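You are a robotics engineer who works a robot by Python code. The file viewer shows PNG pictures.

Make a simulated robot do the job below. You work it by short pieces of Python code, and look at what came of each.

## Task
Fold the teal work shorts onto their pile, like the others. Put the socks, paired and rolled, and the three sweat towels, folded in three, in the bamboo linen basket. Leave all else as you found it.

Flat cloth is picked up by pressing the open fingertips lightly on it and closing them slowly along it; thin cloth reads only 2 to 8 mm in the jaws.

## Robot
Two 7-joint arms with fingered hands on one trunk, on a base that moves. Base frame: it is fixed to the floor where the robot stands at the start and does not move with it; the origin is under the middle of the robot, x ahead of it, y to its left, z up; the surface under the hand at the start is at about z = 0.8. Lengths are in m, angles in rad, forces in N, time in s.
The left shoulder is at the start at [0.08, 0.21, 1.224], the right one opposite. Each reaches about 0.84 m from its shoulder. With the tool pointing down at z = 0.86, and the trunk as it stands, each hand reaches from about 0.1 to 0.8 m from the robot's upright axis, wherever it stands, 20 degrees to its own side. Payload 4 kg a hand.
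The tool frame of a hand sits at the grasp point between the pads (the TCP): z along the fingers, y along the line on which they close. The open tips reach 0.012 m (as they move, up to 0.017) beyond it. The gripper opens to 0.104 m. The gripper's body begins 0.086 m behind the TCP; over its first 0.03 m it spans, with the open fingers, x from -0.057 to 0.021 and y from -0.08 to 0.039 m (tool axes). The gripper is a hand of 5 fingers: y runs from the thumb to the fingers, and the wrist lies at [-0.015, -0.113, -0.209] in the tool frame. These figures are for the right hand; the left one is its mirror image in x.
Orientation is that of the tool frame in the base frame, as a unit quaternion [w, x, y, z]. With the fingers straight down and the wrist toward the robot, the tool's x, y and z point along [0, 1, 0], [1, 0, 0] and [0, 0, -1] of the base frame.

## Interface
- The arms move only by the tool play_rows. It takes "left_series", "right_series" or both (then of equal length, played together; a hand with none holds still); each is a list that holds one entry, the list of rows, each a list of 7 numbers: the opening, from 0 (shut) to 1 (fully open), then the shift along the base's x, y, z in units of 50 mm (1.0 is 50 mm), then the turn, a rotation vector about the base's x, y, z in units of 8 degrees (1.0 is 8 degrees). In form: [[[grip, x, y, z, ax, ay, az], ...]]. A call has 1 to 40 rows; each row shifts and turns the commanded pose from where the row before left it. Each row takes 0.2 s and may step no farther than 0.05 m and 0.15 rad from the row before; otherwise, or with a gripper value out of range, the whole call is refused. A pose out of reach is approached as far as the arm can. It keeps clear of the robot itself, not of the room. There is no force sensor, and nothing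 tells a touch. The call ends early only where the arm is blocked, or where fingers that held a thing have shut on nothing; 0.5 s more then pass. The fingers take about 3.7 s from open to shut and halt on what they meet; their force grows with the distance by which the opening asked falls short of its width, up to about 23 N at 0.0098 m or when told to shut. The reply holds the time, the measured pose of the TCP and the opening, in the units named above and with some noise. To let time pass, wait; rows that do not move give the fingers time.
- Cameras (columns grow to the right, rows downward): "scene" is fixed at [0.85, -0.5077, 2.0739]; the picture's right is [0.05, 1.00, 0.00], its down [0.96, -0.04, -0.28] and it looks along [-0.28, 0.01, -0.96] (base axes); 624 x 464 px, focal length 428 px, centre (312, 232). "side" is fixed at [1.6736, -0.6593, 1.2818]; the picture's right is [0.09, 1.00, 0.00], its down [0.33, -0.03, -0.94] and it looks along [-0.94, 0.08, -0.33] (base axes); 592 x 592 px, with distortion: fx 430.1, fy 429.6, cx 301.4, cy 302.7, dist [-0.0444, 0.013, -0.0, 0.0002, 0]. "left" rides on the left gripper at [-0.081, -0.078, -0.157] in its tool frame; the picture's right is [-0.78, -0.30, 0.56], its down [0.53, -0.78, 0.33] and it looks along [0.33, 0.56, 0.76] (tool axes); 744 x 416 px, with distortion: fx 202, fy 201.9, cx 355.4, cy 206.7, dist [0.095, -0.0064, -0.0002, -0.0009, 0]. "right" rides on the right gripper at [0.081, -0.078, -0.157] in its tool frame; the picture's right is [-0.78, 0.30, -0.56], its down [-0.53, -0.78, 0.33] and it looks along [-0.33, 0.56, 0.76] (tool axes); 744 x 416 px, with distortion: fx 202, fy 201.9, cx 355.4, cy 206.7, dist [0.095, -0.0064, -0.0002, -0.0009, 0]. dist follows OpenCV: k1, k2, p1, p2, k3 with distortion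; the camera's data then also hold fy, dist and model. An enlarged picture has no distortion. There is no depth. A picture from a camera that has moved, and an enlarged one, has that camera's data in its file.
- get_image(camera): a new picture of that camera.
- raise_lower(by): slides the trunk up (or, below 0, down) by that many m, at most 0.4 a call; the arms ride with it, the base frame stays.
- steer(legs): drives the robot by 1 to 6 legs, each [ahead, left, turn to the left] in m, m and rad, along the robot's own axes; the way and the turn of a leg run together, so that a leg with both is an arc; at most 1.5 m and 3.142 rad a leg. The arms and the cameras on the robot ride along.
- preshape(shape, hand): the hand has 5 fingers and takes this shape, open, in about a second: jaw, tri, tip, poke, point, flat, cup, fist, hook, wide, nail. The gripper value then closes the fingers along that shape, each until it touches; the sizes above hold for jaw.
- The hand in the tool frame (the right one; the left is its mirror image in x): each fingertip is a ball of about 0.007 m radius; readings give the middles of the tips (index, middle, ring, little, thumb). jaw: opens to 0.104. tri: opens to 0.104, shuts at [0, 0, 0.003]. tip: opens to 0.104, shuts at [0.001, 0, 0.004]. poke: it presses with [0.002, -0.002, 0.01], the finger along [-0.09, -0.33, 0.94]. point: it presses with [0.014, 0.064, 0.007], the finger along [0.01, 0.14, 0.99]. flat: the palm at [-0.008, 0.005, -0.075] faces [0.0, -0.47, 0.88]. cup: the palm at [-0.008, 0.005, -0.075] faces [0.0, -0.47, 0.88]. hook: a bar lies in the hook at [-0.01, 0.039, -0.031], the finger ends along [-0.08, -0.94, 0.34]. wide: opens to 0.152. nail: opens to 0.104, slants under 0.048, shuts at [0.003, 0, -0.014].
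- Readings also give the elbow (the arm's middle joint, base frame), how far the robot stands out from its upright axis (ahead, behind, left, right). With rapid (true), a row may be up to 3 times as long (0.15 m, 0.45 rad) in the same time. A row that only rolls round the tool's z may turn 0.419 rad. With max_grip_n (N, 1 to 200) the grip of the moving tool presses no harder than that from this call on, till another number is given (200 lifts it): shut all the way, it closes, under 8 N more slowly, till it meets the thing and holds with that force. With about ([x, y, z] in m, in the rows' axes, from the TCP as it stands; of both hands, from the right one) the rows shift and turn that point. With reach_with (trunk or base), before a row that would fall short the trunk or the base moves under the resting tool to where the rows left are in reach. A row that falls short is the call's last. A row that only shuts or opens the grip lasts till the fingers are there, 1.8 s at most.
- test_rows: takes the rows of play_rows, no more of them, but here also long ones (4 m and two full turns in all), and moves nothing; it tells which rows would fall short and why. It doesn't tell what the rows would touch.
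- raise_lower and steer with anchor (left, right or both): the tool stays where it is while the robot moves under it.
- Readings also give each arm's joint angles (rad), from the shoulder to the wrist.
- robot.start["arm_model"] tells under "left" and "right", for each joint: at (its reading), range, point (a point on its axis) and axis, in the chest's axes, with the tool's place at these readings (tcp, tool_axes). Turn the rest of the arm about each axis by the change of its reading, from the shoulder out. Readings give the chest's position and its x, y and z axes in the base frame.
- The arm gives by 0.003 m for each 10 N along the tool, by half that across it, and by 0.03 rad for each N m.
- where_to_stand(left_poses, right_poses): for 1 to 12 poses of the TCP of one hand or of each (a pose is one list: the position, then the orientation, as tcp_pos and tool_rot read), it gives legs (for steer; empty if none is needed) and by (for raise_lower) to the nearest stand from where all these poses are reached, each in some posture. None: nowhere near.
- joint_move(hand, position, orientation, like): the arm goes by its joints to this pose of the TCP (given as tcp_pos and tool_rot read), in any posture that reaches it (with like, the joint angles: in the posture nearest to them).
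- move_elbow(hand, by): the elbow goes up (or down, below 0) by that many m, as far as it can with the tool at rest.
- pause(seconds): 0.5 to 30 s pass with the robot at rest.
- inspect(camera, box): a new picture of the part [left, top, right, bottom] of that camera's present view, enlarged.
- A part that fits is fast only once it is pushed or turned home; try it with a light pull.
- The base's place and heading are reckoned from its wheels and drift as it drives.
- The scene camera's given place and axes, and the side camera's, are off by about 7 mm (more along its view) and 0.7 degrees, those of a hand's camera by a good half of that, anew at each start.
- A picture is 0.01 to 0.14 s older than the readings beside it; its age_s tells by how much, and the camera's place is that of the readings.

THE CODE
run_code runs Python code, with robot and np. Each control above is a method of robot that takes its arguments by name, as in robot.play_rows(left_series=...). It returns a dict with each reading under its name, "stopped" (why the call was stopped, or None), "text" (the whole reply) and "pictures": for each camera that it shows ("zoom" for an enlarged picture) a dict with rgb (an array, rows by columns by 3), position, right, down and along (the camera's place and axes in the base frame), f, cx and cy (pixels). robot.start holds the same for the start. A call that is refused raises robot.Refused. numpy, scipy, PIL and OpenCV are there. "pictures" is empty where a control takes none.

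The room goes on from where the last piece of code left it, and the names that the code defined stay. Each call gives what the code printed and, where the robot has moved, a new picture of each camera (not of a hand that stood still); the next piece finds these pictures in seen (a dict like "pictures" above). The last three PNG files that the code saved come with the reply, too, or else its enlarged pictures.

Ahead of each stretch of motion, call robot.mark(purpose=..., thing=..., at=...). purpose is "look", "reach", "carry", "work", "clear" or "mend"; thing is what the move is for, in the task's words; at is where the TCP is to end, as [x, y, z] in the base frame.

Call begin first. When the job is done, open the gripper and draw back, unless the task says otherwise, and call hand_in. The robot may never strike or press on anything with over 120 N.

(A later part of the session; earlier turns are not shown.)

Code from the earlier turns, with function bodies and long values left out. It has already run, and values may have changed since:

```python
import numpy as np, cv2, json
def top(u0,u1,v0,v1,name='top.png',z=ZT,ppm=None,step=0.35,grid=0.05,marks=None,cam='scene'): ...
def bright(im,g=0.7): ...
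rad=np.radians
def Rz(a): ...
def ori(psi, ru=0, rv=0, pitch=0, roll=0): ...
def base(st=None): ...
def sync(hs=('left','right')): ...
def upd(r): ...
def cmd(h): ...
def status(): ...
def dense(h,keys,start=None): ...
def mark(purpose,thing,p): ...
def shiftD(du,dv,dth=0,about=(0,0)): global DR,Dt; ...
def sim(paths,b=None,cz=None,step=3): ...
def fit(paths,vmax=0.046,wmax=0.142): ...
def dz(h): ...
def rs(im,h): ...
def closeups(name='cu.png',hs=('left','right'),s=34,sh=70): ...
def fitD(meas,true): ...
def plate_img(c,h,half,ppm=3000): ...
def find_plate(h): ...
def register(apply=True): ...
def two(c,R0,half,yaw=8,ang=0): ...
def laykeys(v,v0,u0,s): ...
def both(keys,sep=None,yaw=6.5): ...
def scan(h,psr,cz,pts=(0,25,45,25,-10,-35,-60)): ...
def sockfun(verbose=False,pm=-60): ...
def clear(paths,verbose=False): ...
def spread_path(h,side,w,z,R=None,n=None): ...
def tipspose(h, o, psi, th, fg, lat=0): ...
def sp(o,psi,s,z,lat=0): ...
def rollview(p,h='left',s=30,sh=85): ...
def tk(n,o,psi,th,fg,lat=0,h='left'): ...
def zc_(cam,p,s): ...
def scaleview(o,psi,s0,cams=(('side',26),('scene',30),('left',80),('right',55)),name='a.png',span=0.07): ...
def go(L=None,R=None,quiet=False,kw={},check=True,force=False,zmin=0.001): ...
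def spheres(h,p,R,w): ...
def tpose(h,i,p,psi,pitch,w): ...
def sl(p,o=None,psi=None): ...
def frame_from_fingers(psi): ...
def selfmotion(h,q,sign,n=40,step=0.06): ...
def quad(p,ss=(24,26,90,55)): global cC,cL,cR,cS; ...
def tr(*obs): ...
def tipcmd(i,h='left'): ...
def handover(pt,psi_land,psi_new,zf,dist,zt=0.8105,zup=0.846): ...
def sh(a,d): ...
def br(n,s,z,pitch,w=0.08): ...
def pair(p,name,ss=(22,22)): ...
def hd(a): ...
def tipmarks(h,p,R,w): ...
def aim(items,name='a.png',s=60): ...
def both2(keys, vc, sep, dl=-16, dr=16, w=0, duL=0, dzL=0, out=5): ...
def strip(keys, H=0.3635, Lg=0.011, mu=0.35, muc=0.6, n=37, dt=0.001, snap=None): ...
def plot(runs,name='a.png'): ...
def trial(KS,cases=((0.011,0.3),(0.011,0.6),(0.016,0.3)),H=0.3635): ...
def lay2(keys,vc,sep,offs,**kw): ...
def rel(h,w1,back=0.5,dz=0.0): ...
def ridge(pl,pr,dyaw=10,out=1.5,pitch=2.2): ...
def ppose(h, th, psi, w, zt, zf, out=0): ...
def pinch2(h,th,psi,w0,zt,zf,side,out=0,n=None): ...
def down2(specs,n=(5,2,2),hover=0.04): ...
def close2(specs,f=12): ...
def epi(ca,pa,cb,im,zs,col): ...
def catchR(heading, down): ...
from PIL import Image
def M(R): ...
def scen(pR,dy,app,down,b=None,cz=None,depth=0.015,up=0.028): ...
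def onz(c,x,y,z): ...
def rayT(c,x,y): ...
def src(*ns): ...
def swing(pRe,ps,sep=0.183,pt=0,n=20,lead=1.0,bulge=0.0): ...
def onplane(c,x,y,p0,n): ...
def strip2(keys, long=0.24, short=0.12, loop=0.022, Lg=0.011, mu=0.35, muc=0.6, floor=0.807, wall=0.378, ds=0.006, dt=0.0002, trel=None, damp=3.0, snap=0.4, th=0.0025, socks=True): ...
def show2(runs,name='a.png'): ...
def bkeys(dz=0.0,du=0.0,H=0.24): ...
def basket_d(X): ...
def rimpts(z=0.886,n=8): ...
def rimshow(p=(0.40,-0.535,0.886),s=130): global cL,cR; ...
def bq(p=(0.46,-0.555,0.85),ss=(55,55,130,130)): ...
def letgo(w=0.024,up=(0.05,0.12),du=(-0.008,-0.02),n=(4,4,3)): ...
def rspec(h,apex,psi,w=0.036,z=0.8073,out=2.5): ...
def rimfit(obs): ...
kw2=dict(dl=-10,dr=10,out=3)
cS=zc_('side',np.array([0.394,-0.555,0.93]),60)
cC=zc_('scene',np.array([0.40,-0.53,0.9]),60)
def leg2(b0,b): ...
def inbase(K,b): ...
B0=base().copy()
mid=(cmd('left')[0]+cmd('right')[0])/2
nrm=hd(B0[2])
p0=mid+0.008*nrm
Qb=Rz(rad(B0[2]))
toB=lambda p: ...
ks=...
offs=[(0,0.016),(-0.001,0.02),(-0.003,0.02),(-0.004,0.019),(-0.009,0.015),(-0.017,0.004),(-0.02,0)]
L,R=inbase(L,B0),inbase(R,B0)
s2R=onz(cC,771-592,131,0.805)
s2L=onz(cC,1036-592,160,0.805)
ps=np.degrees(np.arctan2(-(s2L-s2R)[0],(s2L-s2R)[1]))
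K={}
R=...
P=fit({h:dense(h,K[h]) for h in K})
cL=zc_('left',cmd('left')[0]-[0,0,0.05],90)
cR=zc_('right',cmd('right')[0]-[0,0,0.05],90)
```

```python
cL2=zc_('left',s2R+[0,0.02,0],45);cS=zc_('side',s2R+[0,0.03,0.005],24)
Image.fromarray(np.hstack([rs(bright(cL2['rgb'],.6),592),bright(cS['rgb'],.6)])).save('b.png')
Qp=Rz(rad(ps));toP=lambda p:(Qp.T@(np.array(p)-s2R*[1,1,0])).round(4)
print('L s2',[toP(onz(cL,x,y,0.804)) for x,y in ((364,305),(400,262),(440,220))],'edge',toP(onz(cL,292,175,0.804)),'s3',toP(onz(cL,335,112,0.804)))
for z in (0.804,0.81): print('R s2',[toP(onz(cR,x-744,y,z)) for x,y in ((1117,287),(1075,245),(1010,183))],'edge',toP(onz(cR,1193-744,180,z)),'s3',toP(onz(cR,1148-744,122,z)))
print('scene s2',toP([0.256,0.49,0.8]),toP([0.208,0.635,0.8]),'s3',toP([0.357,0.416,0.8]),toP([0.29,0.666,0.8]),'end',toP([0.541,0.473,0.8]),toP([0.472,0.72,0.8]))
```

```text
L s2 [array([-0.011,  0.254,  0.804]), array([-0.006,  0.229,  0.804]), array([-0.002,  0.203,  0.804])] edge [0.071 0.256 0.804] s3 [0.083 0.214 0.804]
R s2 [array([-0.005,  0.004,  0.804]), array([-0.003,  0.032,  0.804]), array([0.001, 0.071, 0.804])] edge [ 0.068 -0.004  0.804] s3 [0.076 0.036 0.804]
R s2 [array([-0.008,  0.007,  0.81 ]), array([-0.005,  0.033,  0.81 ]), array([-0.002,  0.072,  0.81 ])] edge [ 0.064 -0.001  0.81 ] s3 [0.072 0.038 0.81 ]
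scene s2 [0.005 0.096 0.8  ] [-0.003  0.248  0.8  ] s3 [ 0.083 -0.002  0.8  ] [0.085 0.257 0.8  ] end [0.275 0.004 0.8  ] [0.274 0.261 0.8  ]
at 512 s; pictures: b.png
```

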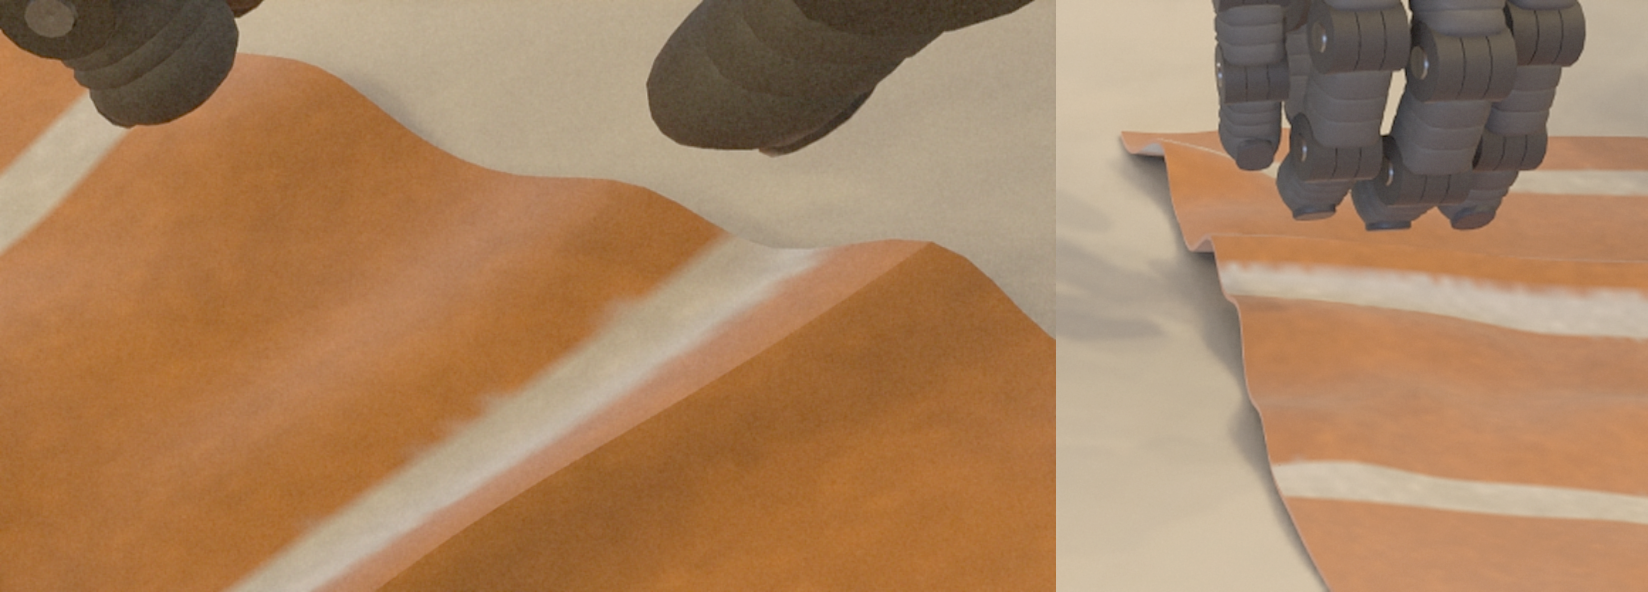

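```python
fromP=lambda x,y:(Qp@np.array([x,y,0])+s2R)[:2]
def rspec2(apex,psi,w=0.037,out=0.5): return (np.array(apex)-hd(psi)[:2]*(w+0.015)/2,psi,w,0.8072,0.8068,1,out)
SP={'left':rspec2(fromP(0.014,0.227),ps-11),'right':rspec2(fromP(0.016,0.031),ps+11)}
K=down2(SP,n=(1,2,2),hover=0.035)
print(clear({h:pinch2(h,*s) for h,s in SP.items()})[0].round(3))
mark('reach','orange sweat towel',K['right'][-1][1])
go(L=K['left'],R=K['right'])
mark('work','orange sweat towel',K['right'][-1][1]+0.014*hd(ps))
close2(SP)
closeups('a.png',s=26,sh=70)
```

```text
[0.022 0.021 0.02  0.02  0.019 0.019 0.018 0.018 0.018 0.018 0.018]
left p [0.23  0.618 0.813] err mm [ 0.3 -0.8  2.2] ang 0.3 w 0.0384 q [1.084, 0.293, -1.747, 1.688, -0.073, -1.065, 0.63]
right p [0.284 0.429 0.813] err mm [ 0.4 -1.1  1.9] ang 0.4 w 0.0367 q [0.918, 1.011, -2.112, 1.698, 0.234, -0.826, 1.211]
base [-0.187  0.448 12.651] cz 1.2686 t 513.7 stopped None
left p [0.245 0.619 0.811] err mm [ 0.5 -0.6  0.6] ang 0.4 w 0.012 q [0.97, 0.297, -1.632, 1.644, -0.08, -1.042, 0.632]
right p [0.297 0.436 0.811] err mm [-0.  -1.2  0.2] ang 0.3 w 0.0118 q [0.895, 0.995, -2.087, 1.66, 0.215, -0.808, 1.21]
base [-0.187  0.448 12.651] cz 1.2684 t 516.6 stopped None
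at 517 s; pictures: scene, right, left, side, a.png
```

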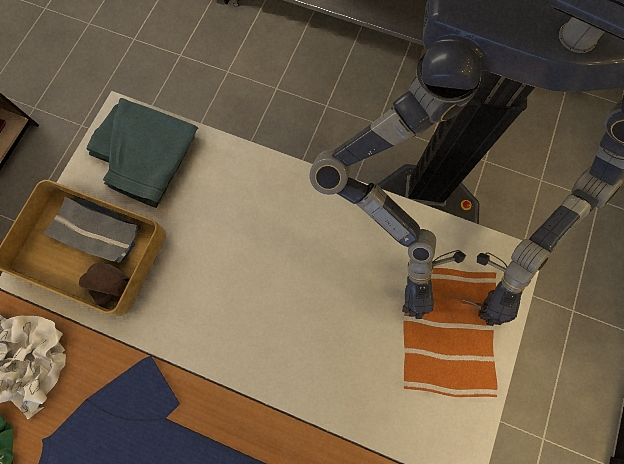

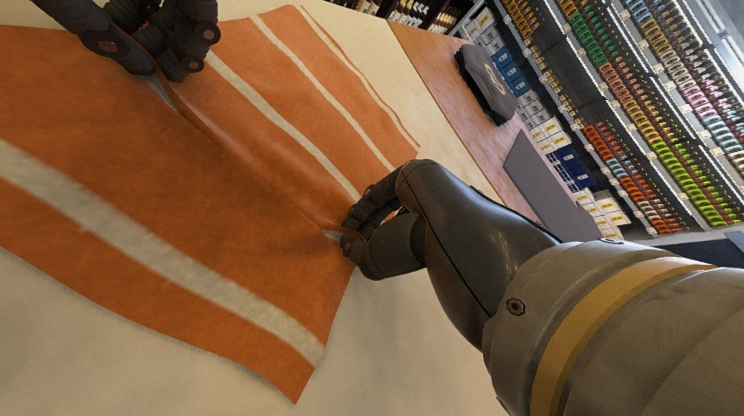

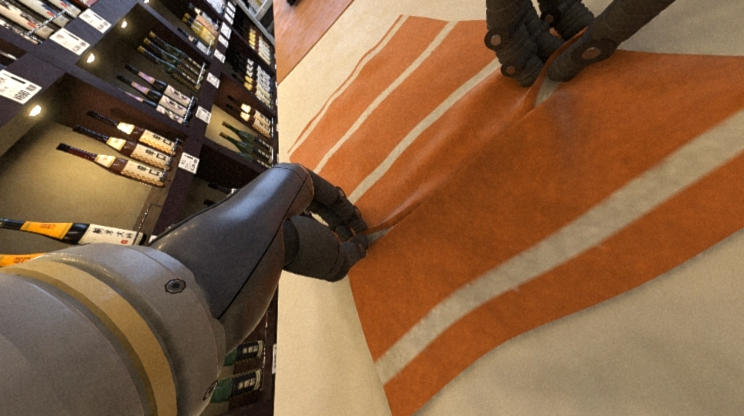

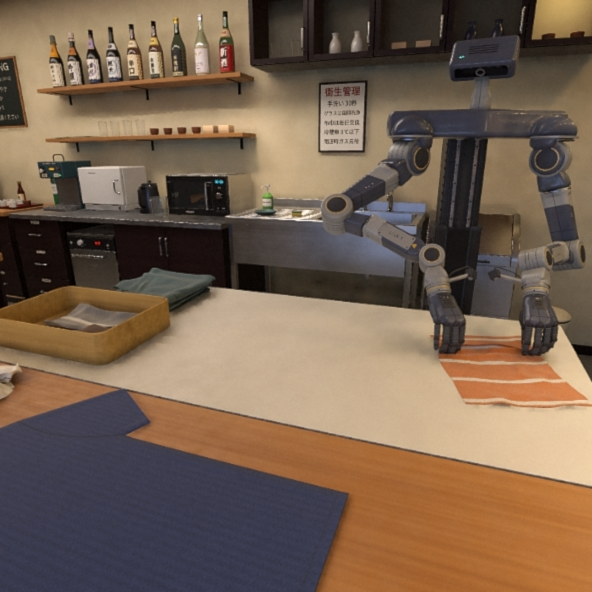

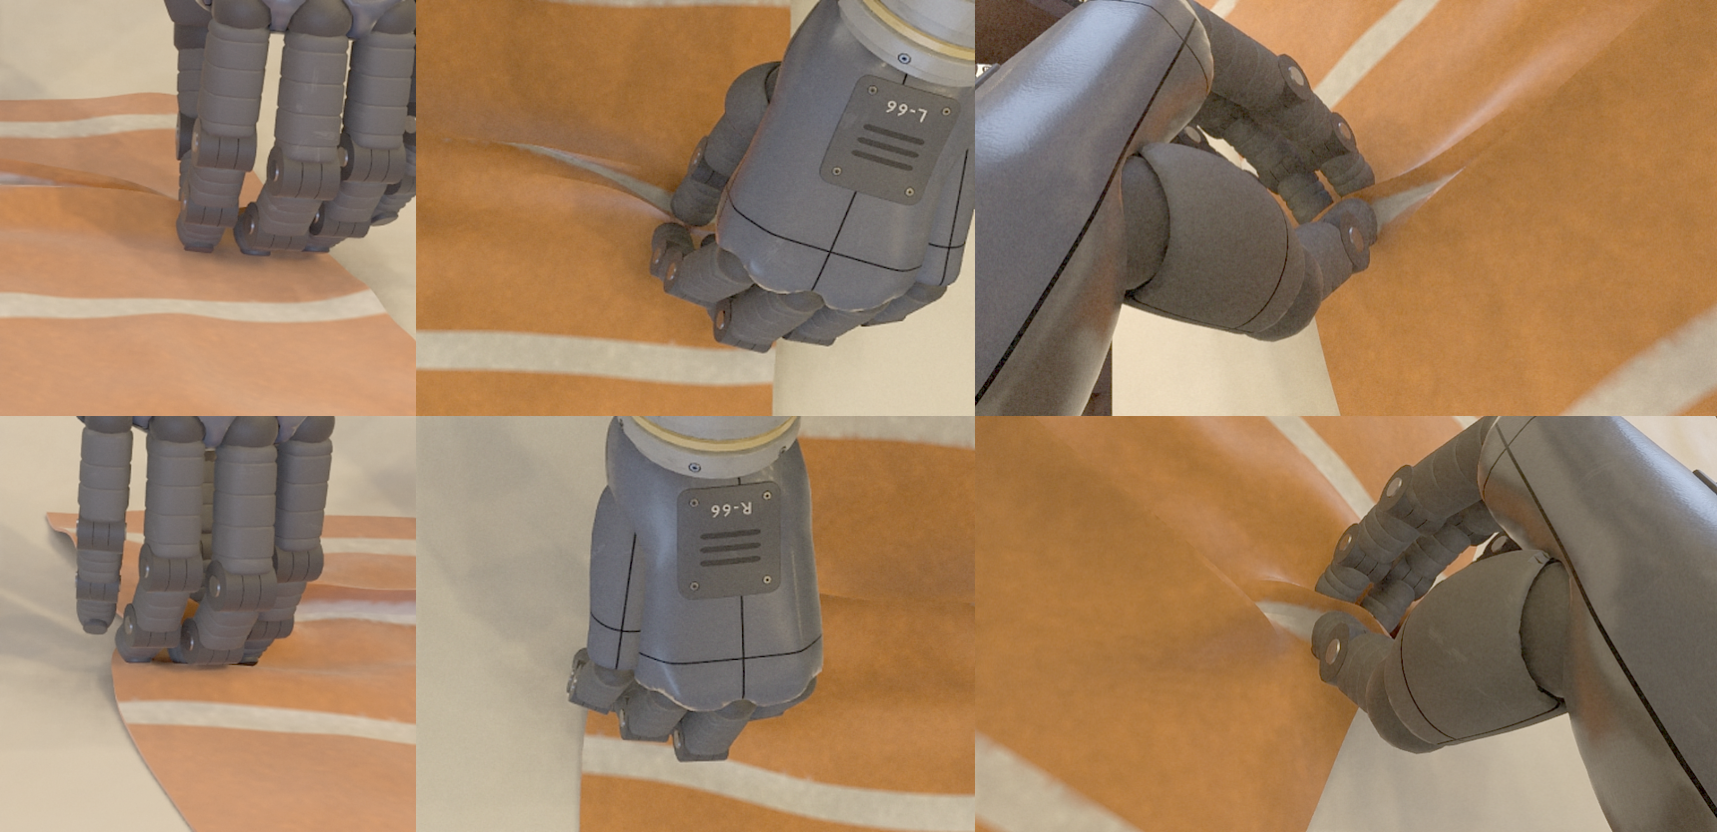

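```python
pl,Rl=cmd('left');pr,Rr=cmd('right');print(np.linalg.norm(pl-pr),toB(pl),toB(pr))
L,R=both2([(6,0.505,0.96,4),(6,0.575,1.175,5)],-0.045,0.195,dl=-10,dr=10,out=3);L,R=inbase(L,B0),inbase(R,B0)
L=[(2,pl+[0,0,0.007],Rl,0)]+L;R=[(2,pr+[0,0,0.007],Rr,0)]+R
mark('carry','orange sweat towel',R[-1][1])
go(L=L,R=R)
robot.pause(seconds=0.8)
mid=(cmd('left')[0]+cmd('right')[0])/2
quad(mid-[0,0,0.11],ss=(80,50,130,130))
```

```text
0.1902814574272528 [0.459 0.073 0.811] [ 0.47  -0.117  0.811]
left p [0.364 0.625 1.175] err mm [ 0.9 -0.1 -0.5] ang 0.2 w 0.0043 q [0.25, 1.279, -0.808, 1.559, 0.649, -1.707, 0.642]
right p [0.406 0.434 1.175] err mm [ 0.4 -0.6 -0.3] ang 0.2 w 0.0059 q [0.798, 1.78, -1.386, 1.639, 1.323, -1.154, 0.782]
base [-0.187  0.448 12.651] cz 1.2689 t 520.4 stopped None
at 522 s; pictures: scene, right, left, side, a.png, b.png
```

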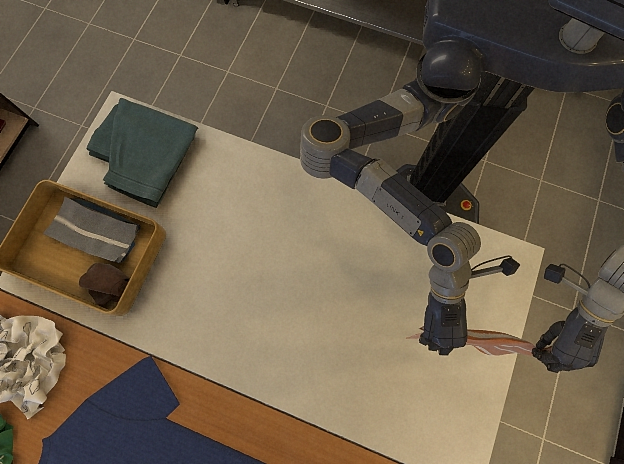

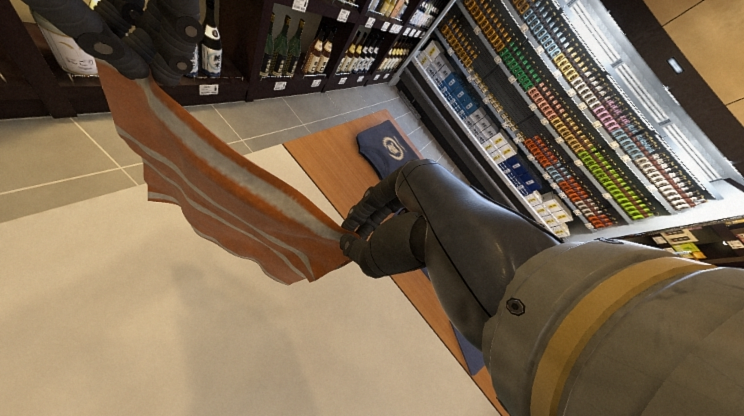

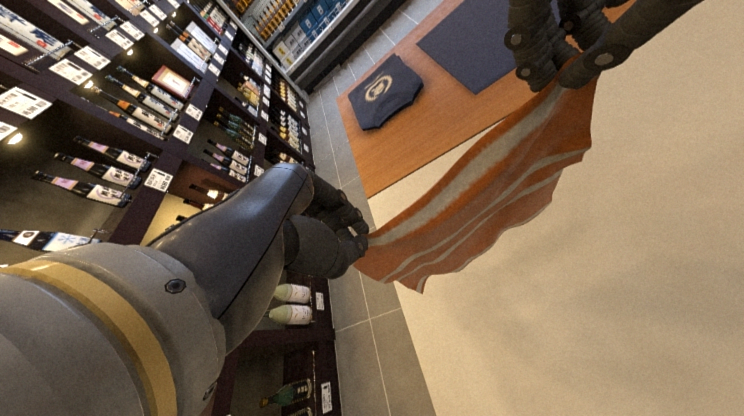

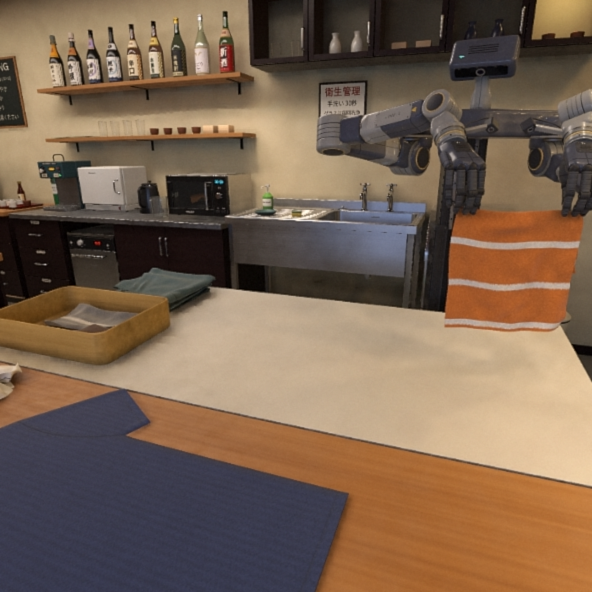

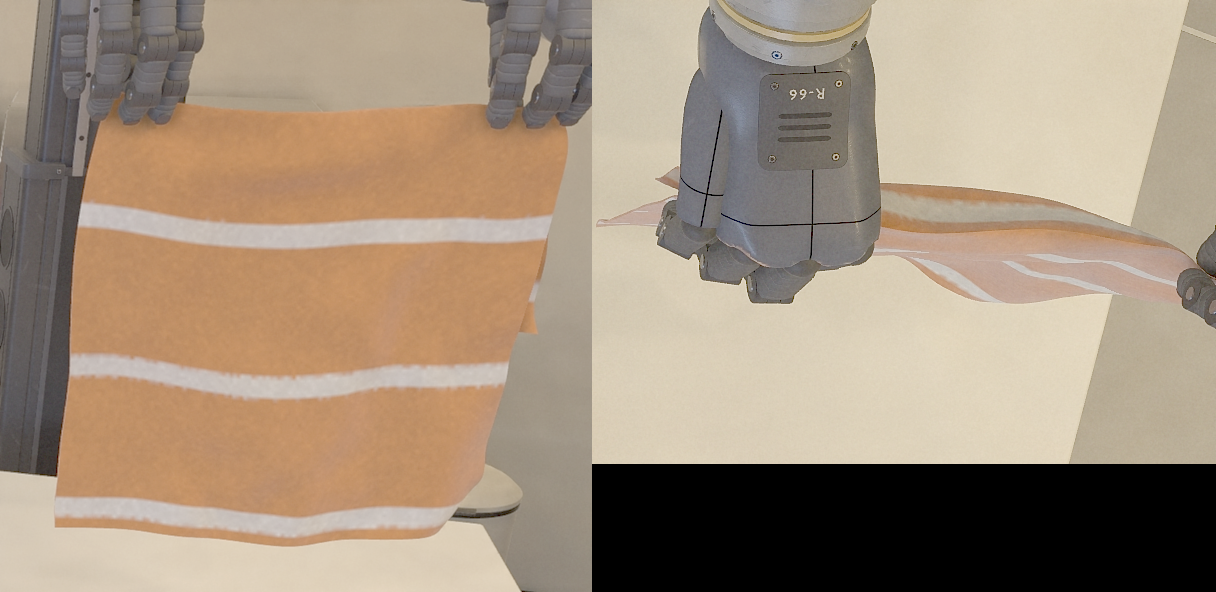

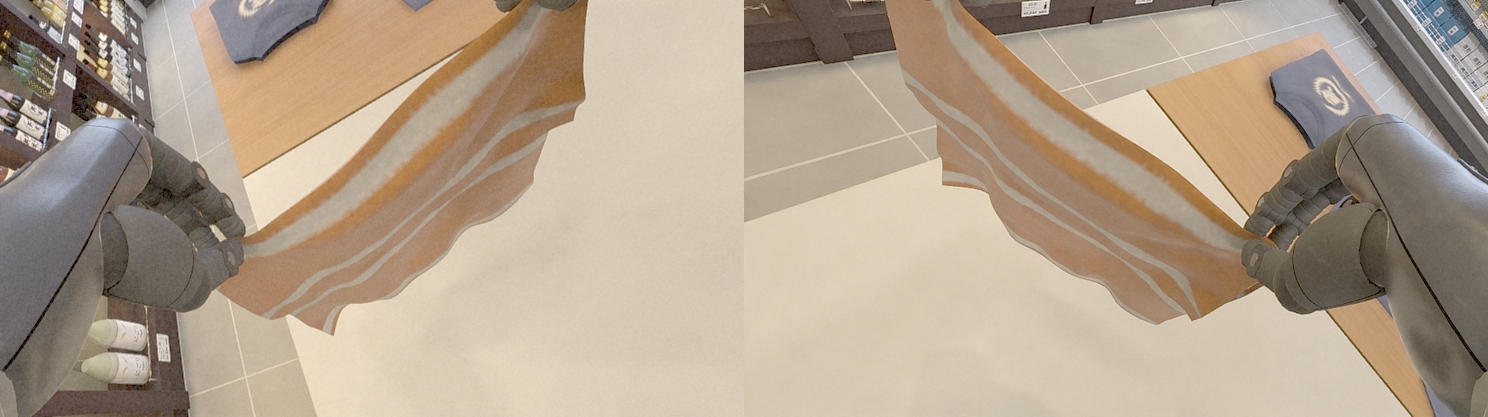

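```python
nrm=hd(B0[2]);p0=mid+0.004*nrm
for nm,(x,y) in dict(s3R=(79,214),s3L=(549,227),s4R=(70,365),s4L=(506,372),BR=(56,526),Bm=(290,546),BL=(435,537),shortL=(537,333),topm=(320,112)).items():
    print(nm,toB(onplane(cS,x,y,p0,nrm)))
b0=base();b2=np.array([-0.192,-0.445,-3.0]);b1=np.array([-0.197,0.0,4.8])
mark('carry','orange sweat towel',[0.385,-0.62,1.175])
r=robot.steer(legs=[leg2(b0,b1),leg2(b1,b2)]);upd(r);sync();status()
register(apply=False)
rimshow()
```

```text
s3R [ 0.579 -0.171  1.112]
s3L [0.579 0.086 1.11 ]
s4R [ 0.579 -0.166  1.02 ]
s4L [0.579 0.08  1.025]
BR [ 0.579 -0.163  0.916]
Bm [ 0.579 -0.023  0.91 ]
BL [0.579 0.06  0.92 ]
shortL [0.579 0.092 1.049]
topm [ 0.579 -0.047  1.172]
left p [ 0.39  -0.415  1.174] err mm [0. 0. 0.] ang 0.0 w 0.0042 q [0.248, 1.281, -0.808, 1.56, 0.649, -1.709, 0.644]
right p [ 0.381 -0.611  1.174] err mm [0. 0. 0.] ang 0.0 w 0.0025 q [0.778, 1.693, -1.304, 1.639, 1.25, -1.241, 0.754]
base [-0.185 -0.441 -2.533] cz 1.2681 t 528.8 stopped None
left off mm [15.8 -1.4] ncc 0.91
at 529 s; pictures: scene, right, left, side, a.png, b.png
```

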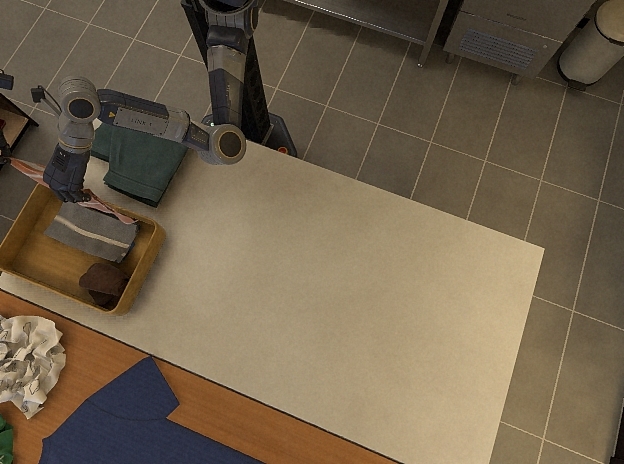

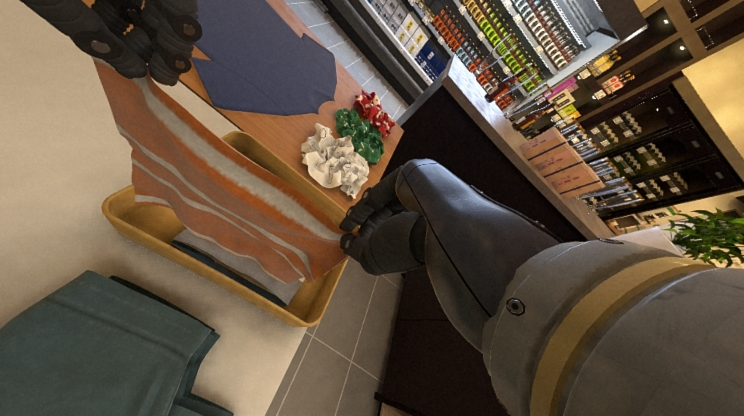

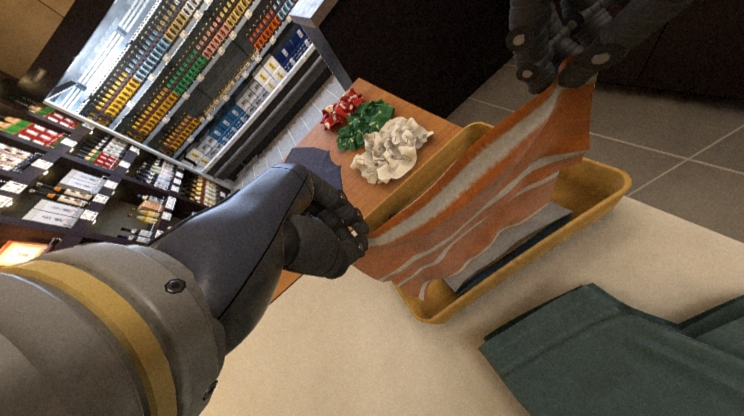

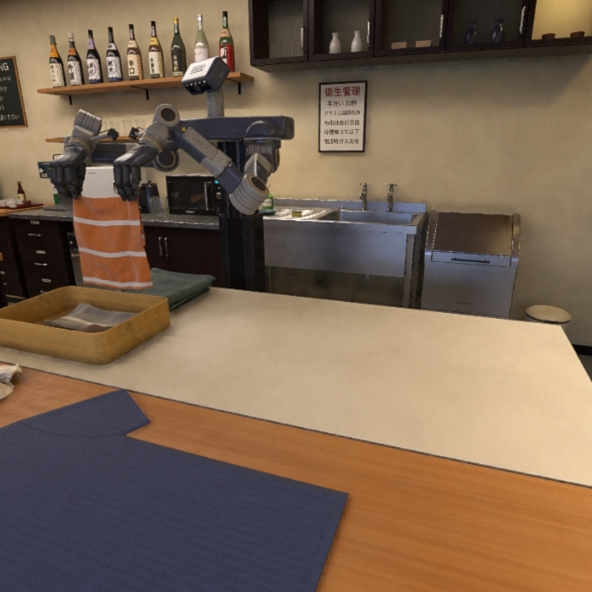

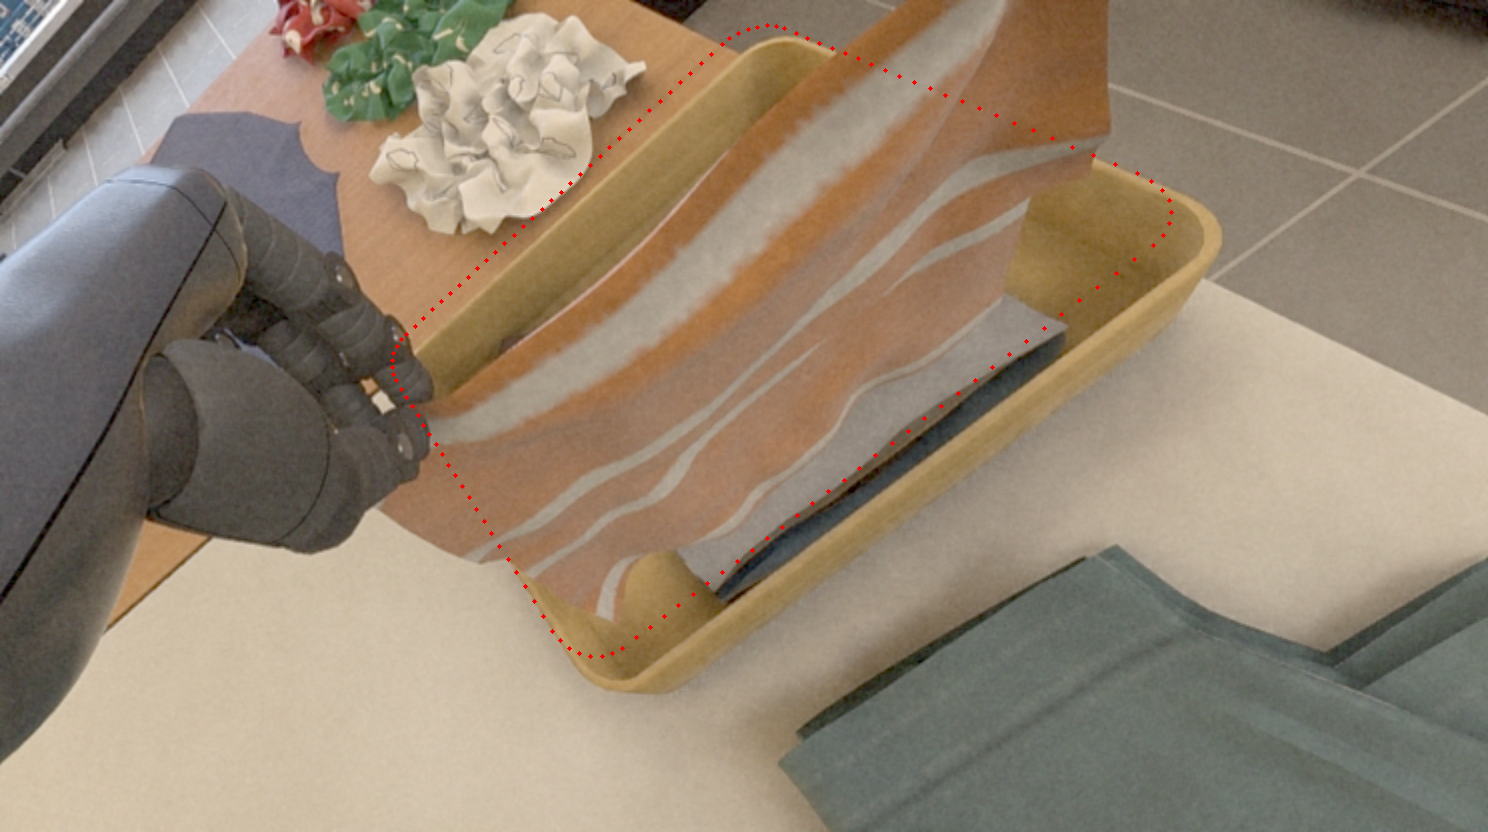

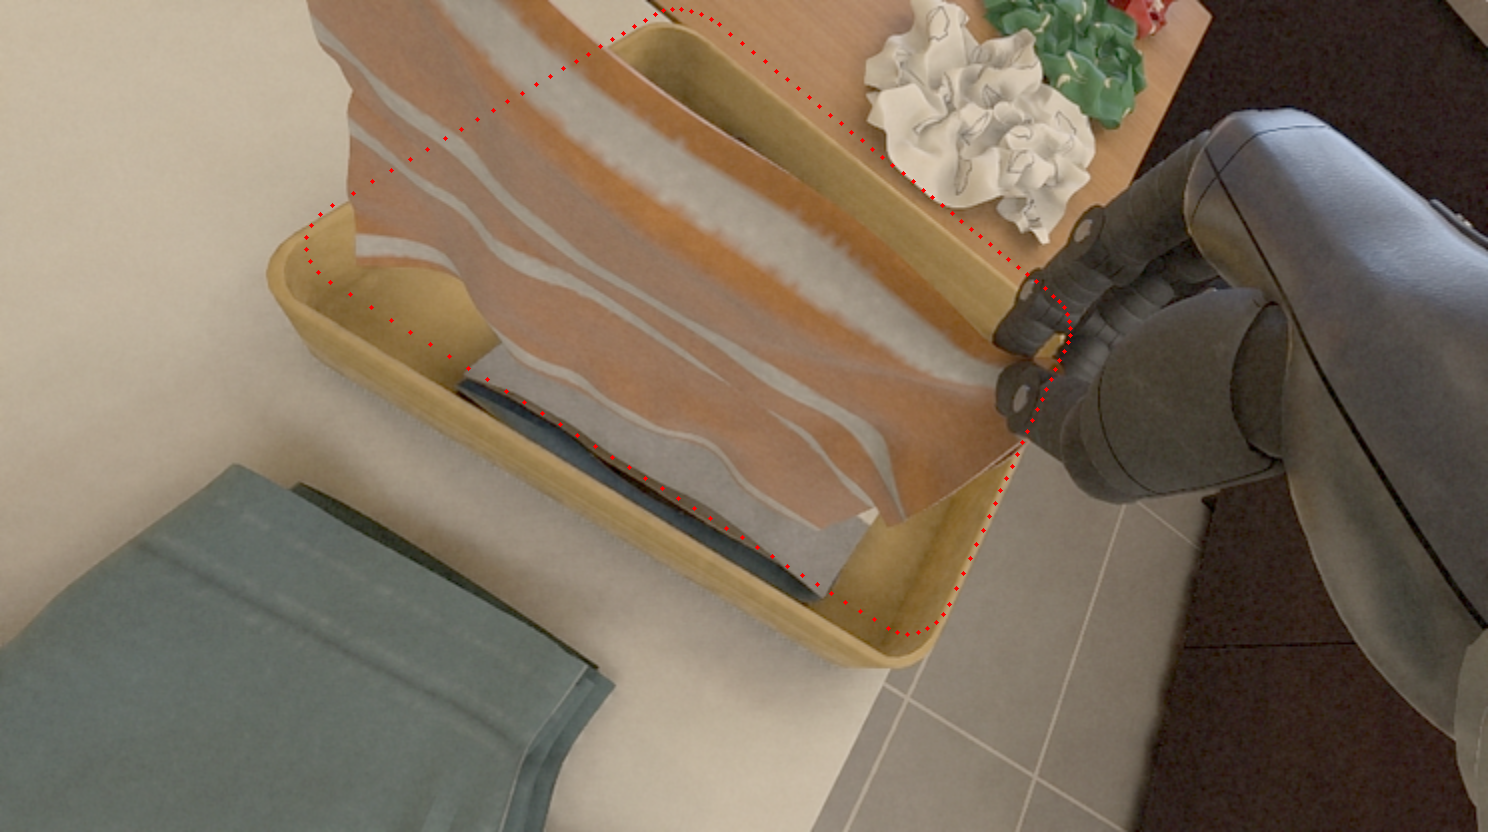

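```python
shiftD(0.0185,0.001,rad(0.3),(0.5145,-0.536));sync();status()
VC=-0.549;SEP=0.194
L,R=lay2([(3,0.408,1.165,5),(2,0.404,1.138,6),(2,0.396,1.12,7)],VC,SEP,[(0,-0.001)]*3,**kw2)
mark('carry','orange sweat towel',R[-1][1])
go(L=L,R=R)
rimshow((0.39,-0.545,0.89),140)
cS=zc_('side',np.array([0.394,-0.555,0.93]),60);cC=zc_('scene',np.array([0.40,-0.53,0.9]),60)
Image.fromarray(np.hstack([bright(cS['rgb'],.55),np.pad(bright(cC['rgb'],.55),((0,128),(0,0),(0,0)))])).save('c.png')
```

```text
left p [ 0.408 -0.415  1.174] err mm [0. 0. 0.] ang 0.0 w 0.0042 q [0.248, 1.281, -0.808, 1.56, 0.649, -1.709, 0.644]
right p [ 0.4   -0.611  1.174] err mm [0. 0. 0.] ang 0.0 w 0.0025 q [0.778, 1.693, -1.304, 1.639, 1.25, -1.241, 0.754]
base [-0.167 -0.444 -2.233] cz 1.2681 t 528.8 stopped None
left p [ 0.396 -0.451  1.119] err mm [-0.4  0.7  0.1] ang 0.3 w 0.0042 q [0.19, 1.155, -0.918, 1.616, 0.482, -1.649, 0.784]
right p [ 0.395 -0.645  1.121] err mm [-0.6  1.1  0.8] ang 0.4 w 0.0022 q [0.915, 1.555, -1.379, 1.719, 1.154, -1.108, 0.67]
base [-0.167 -0.444 -2.233] cz 1.2661 t 531.9 stopped None
at 533 s; pictures: scene, right, left, side, a.png, b.png, c.png
```

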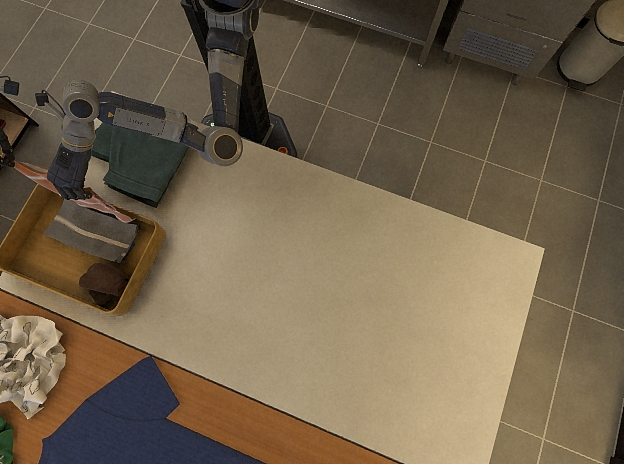

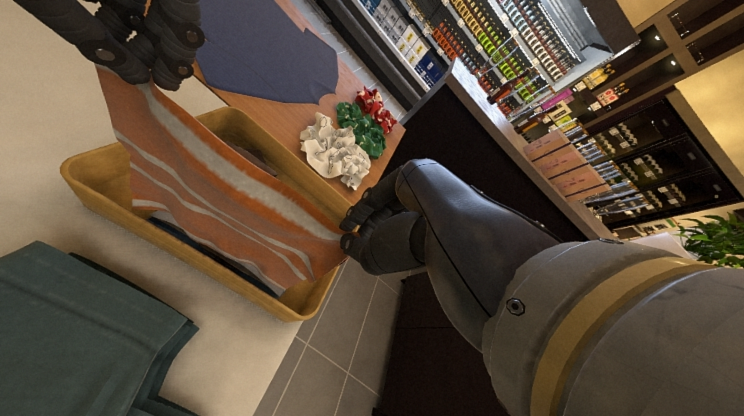

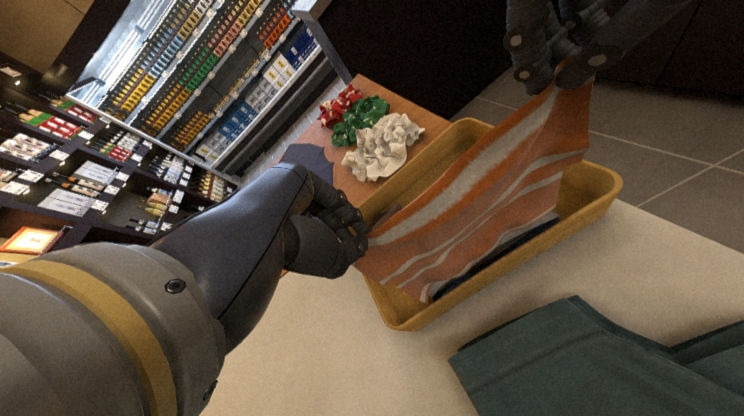

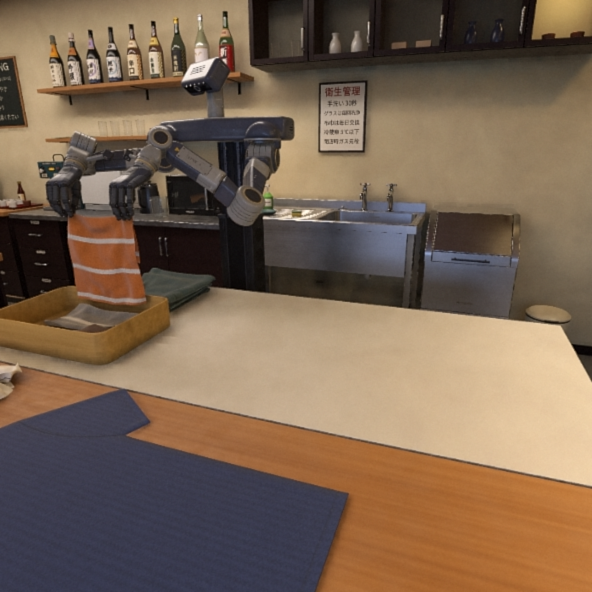

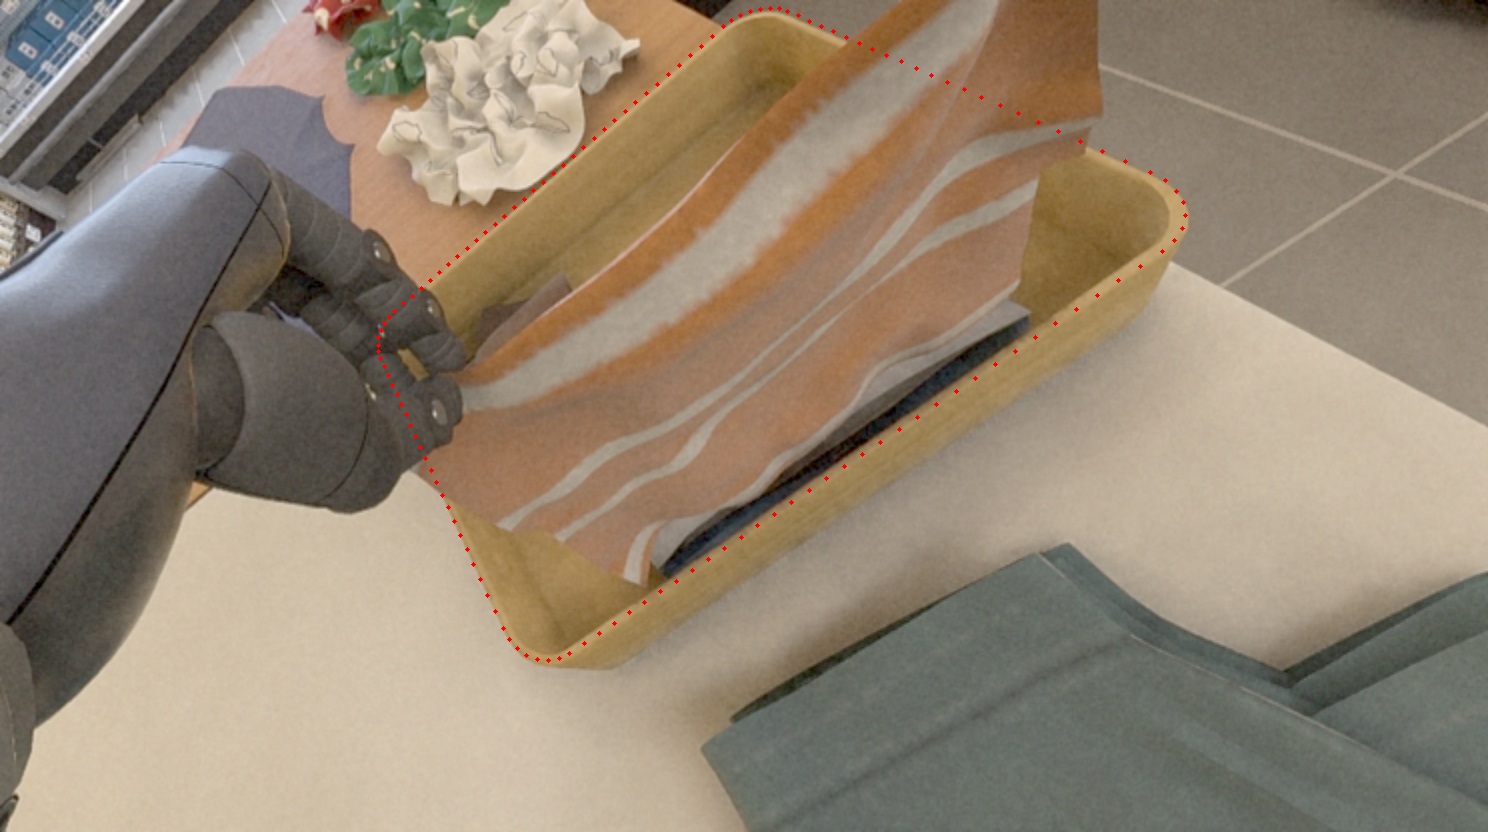

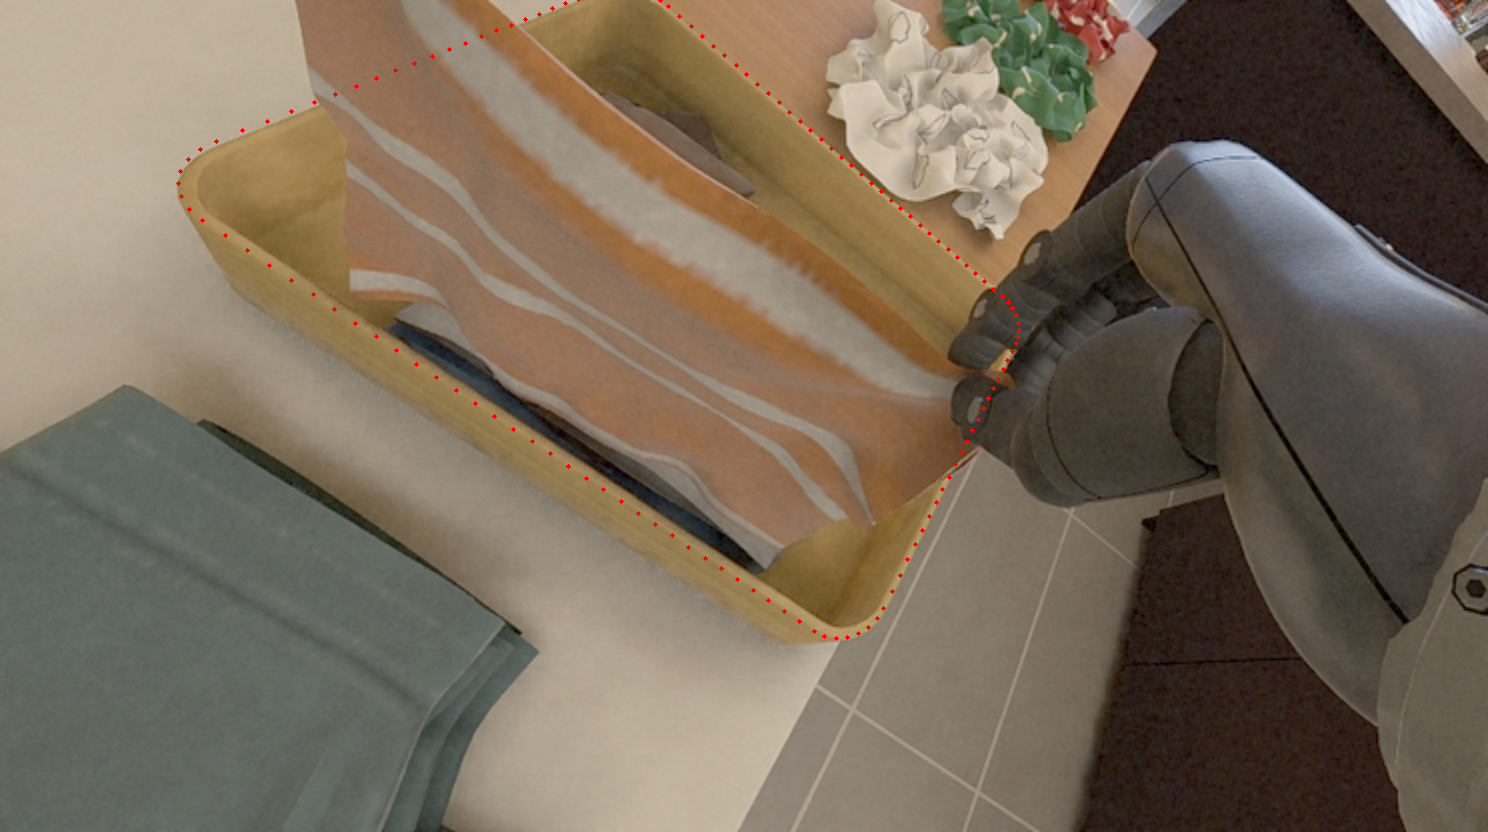

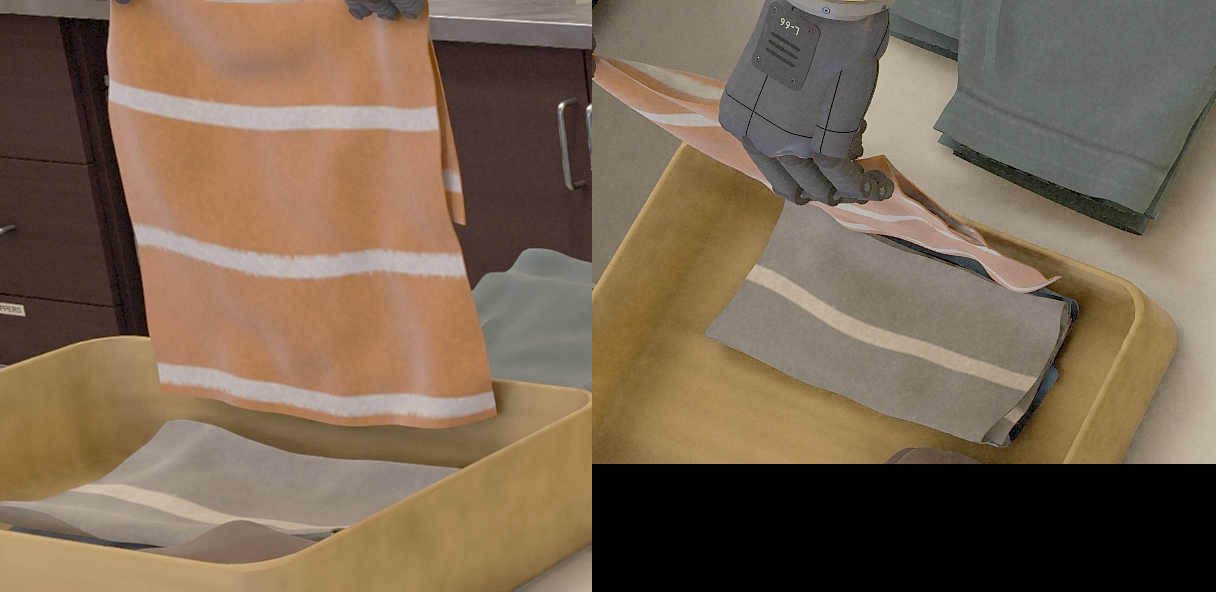

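```python
ks=[(2,0.402,1.099,8),(2,0.425,1.078,9),(3,0.477,1.026,11),(3,0.525,0.972,13)]
L,R=lay2(ks,VC,SEP,[(0,-0.003)]*4,**kw2)
mark('work','orange sweat towel',R[-1][1])
go(L=L,R=R)
bq()
```

```text
left p [ 0.524 -0.451  0.969] err mm [-0.7  1.  -0.1] ang 0.3 w 0.0042 q [0.141, 1.011, -1.04, 1.061, 0.304, -0.96, 0.721]
right p [ 0.523 -0.645  0.972] err mm [-1.8  0.6  0.3] ang 0.1 w 0.0022 q [0.641, 1.272, -1.562, 1.155, 0.901, -0.642, 0.529]
base [-0.167 -0.444 -2.233] cz 1.2678 t 535.1 stopped None
at 536 s; pictures: scene, right, left, side, a.png, b.png
```

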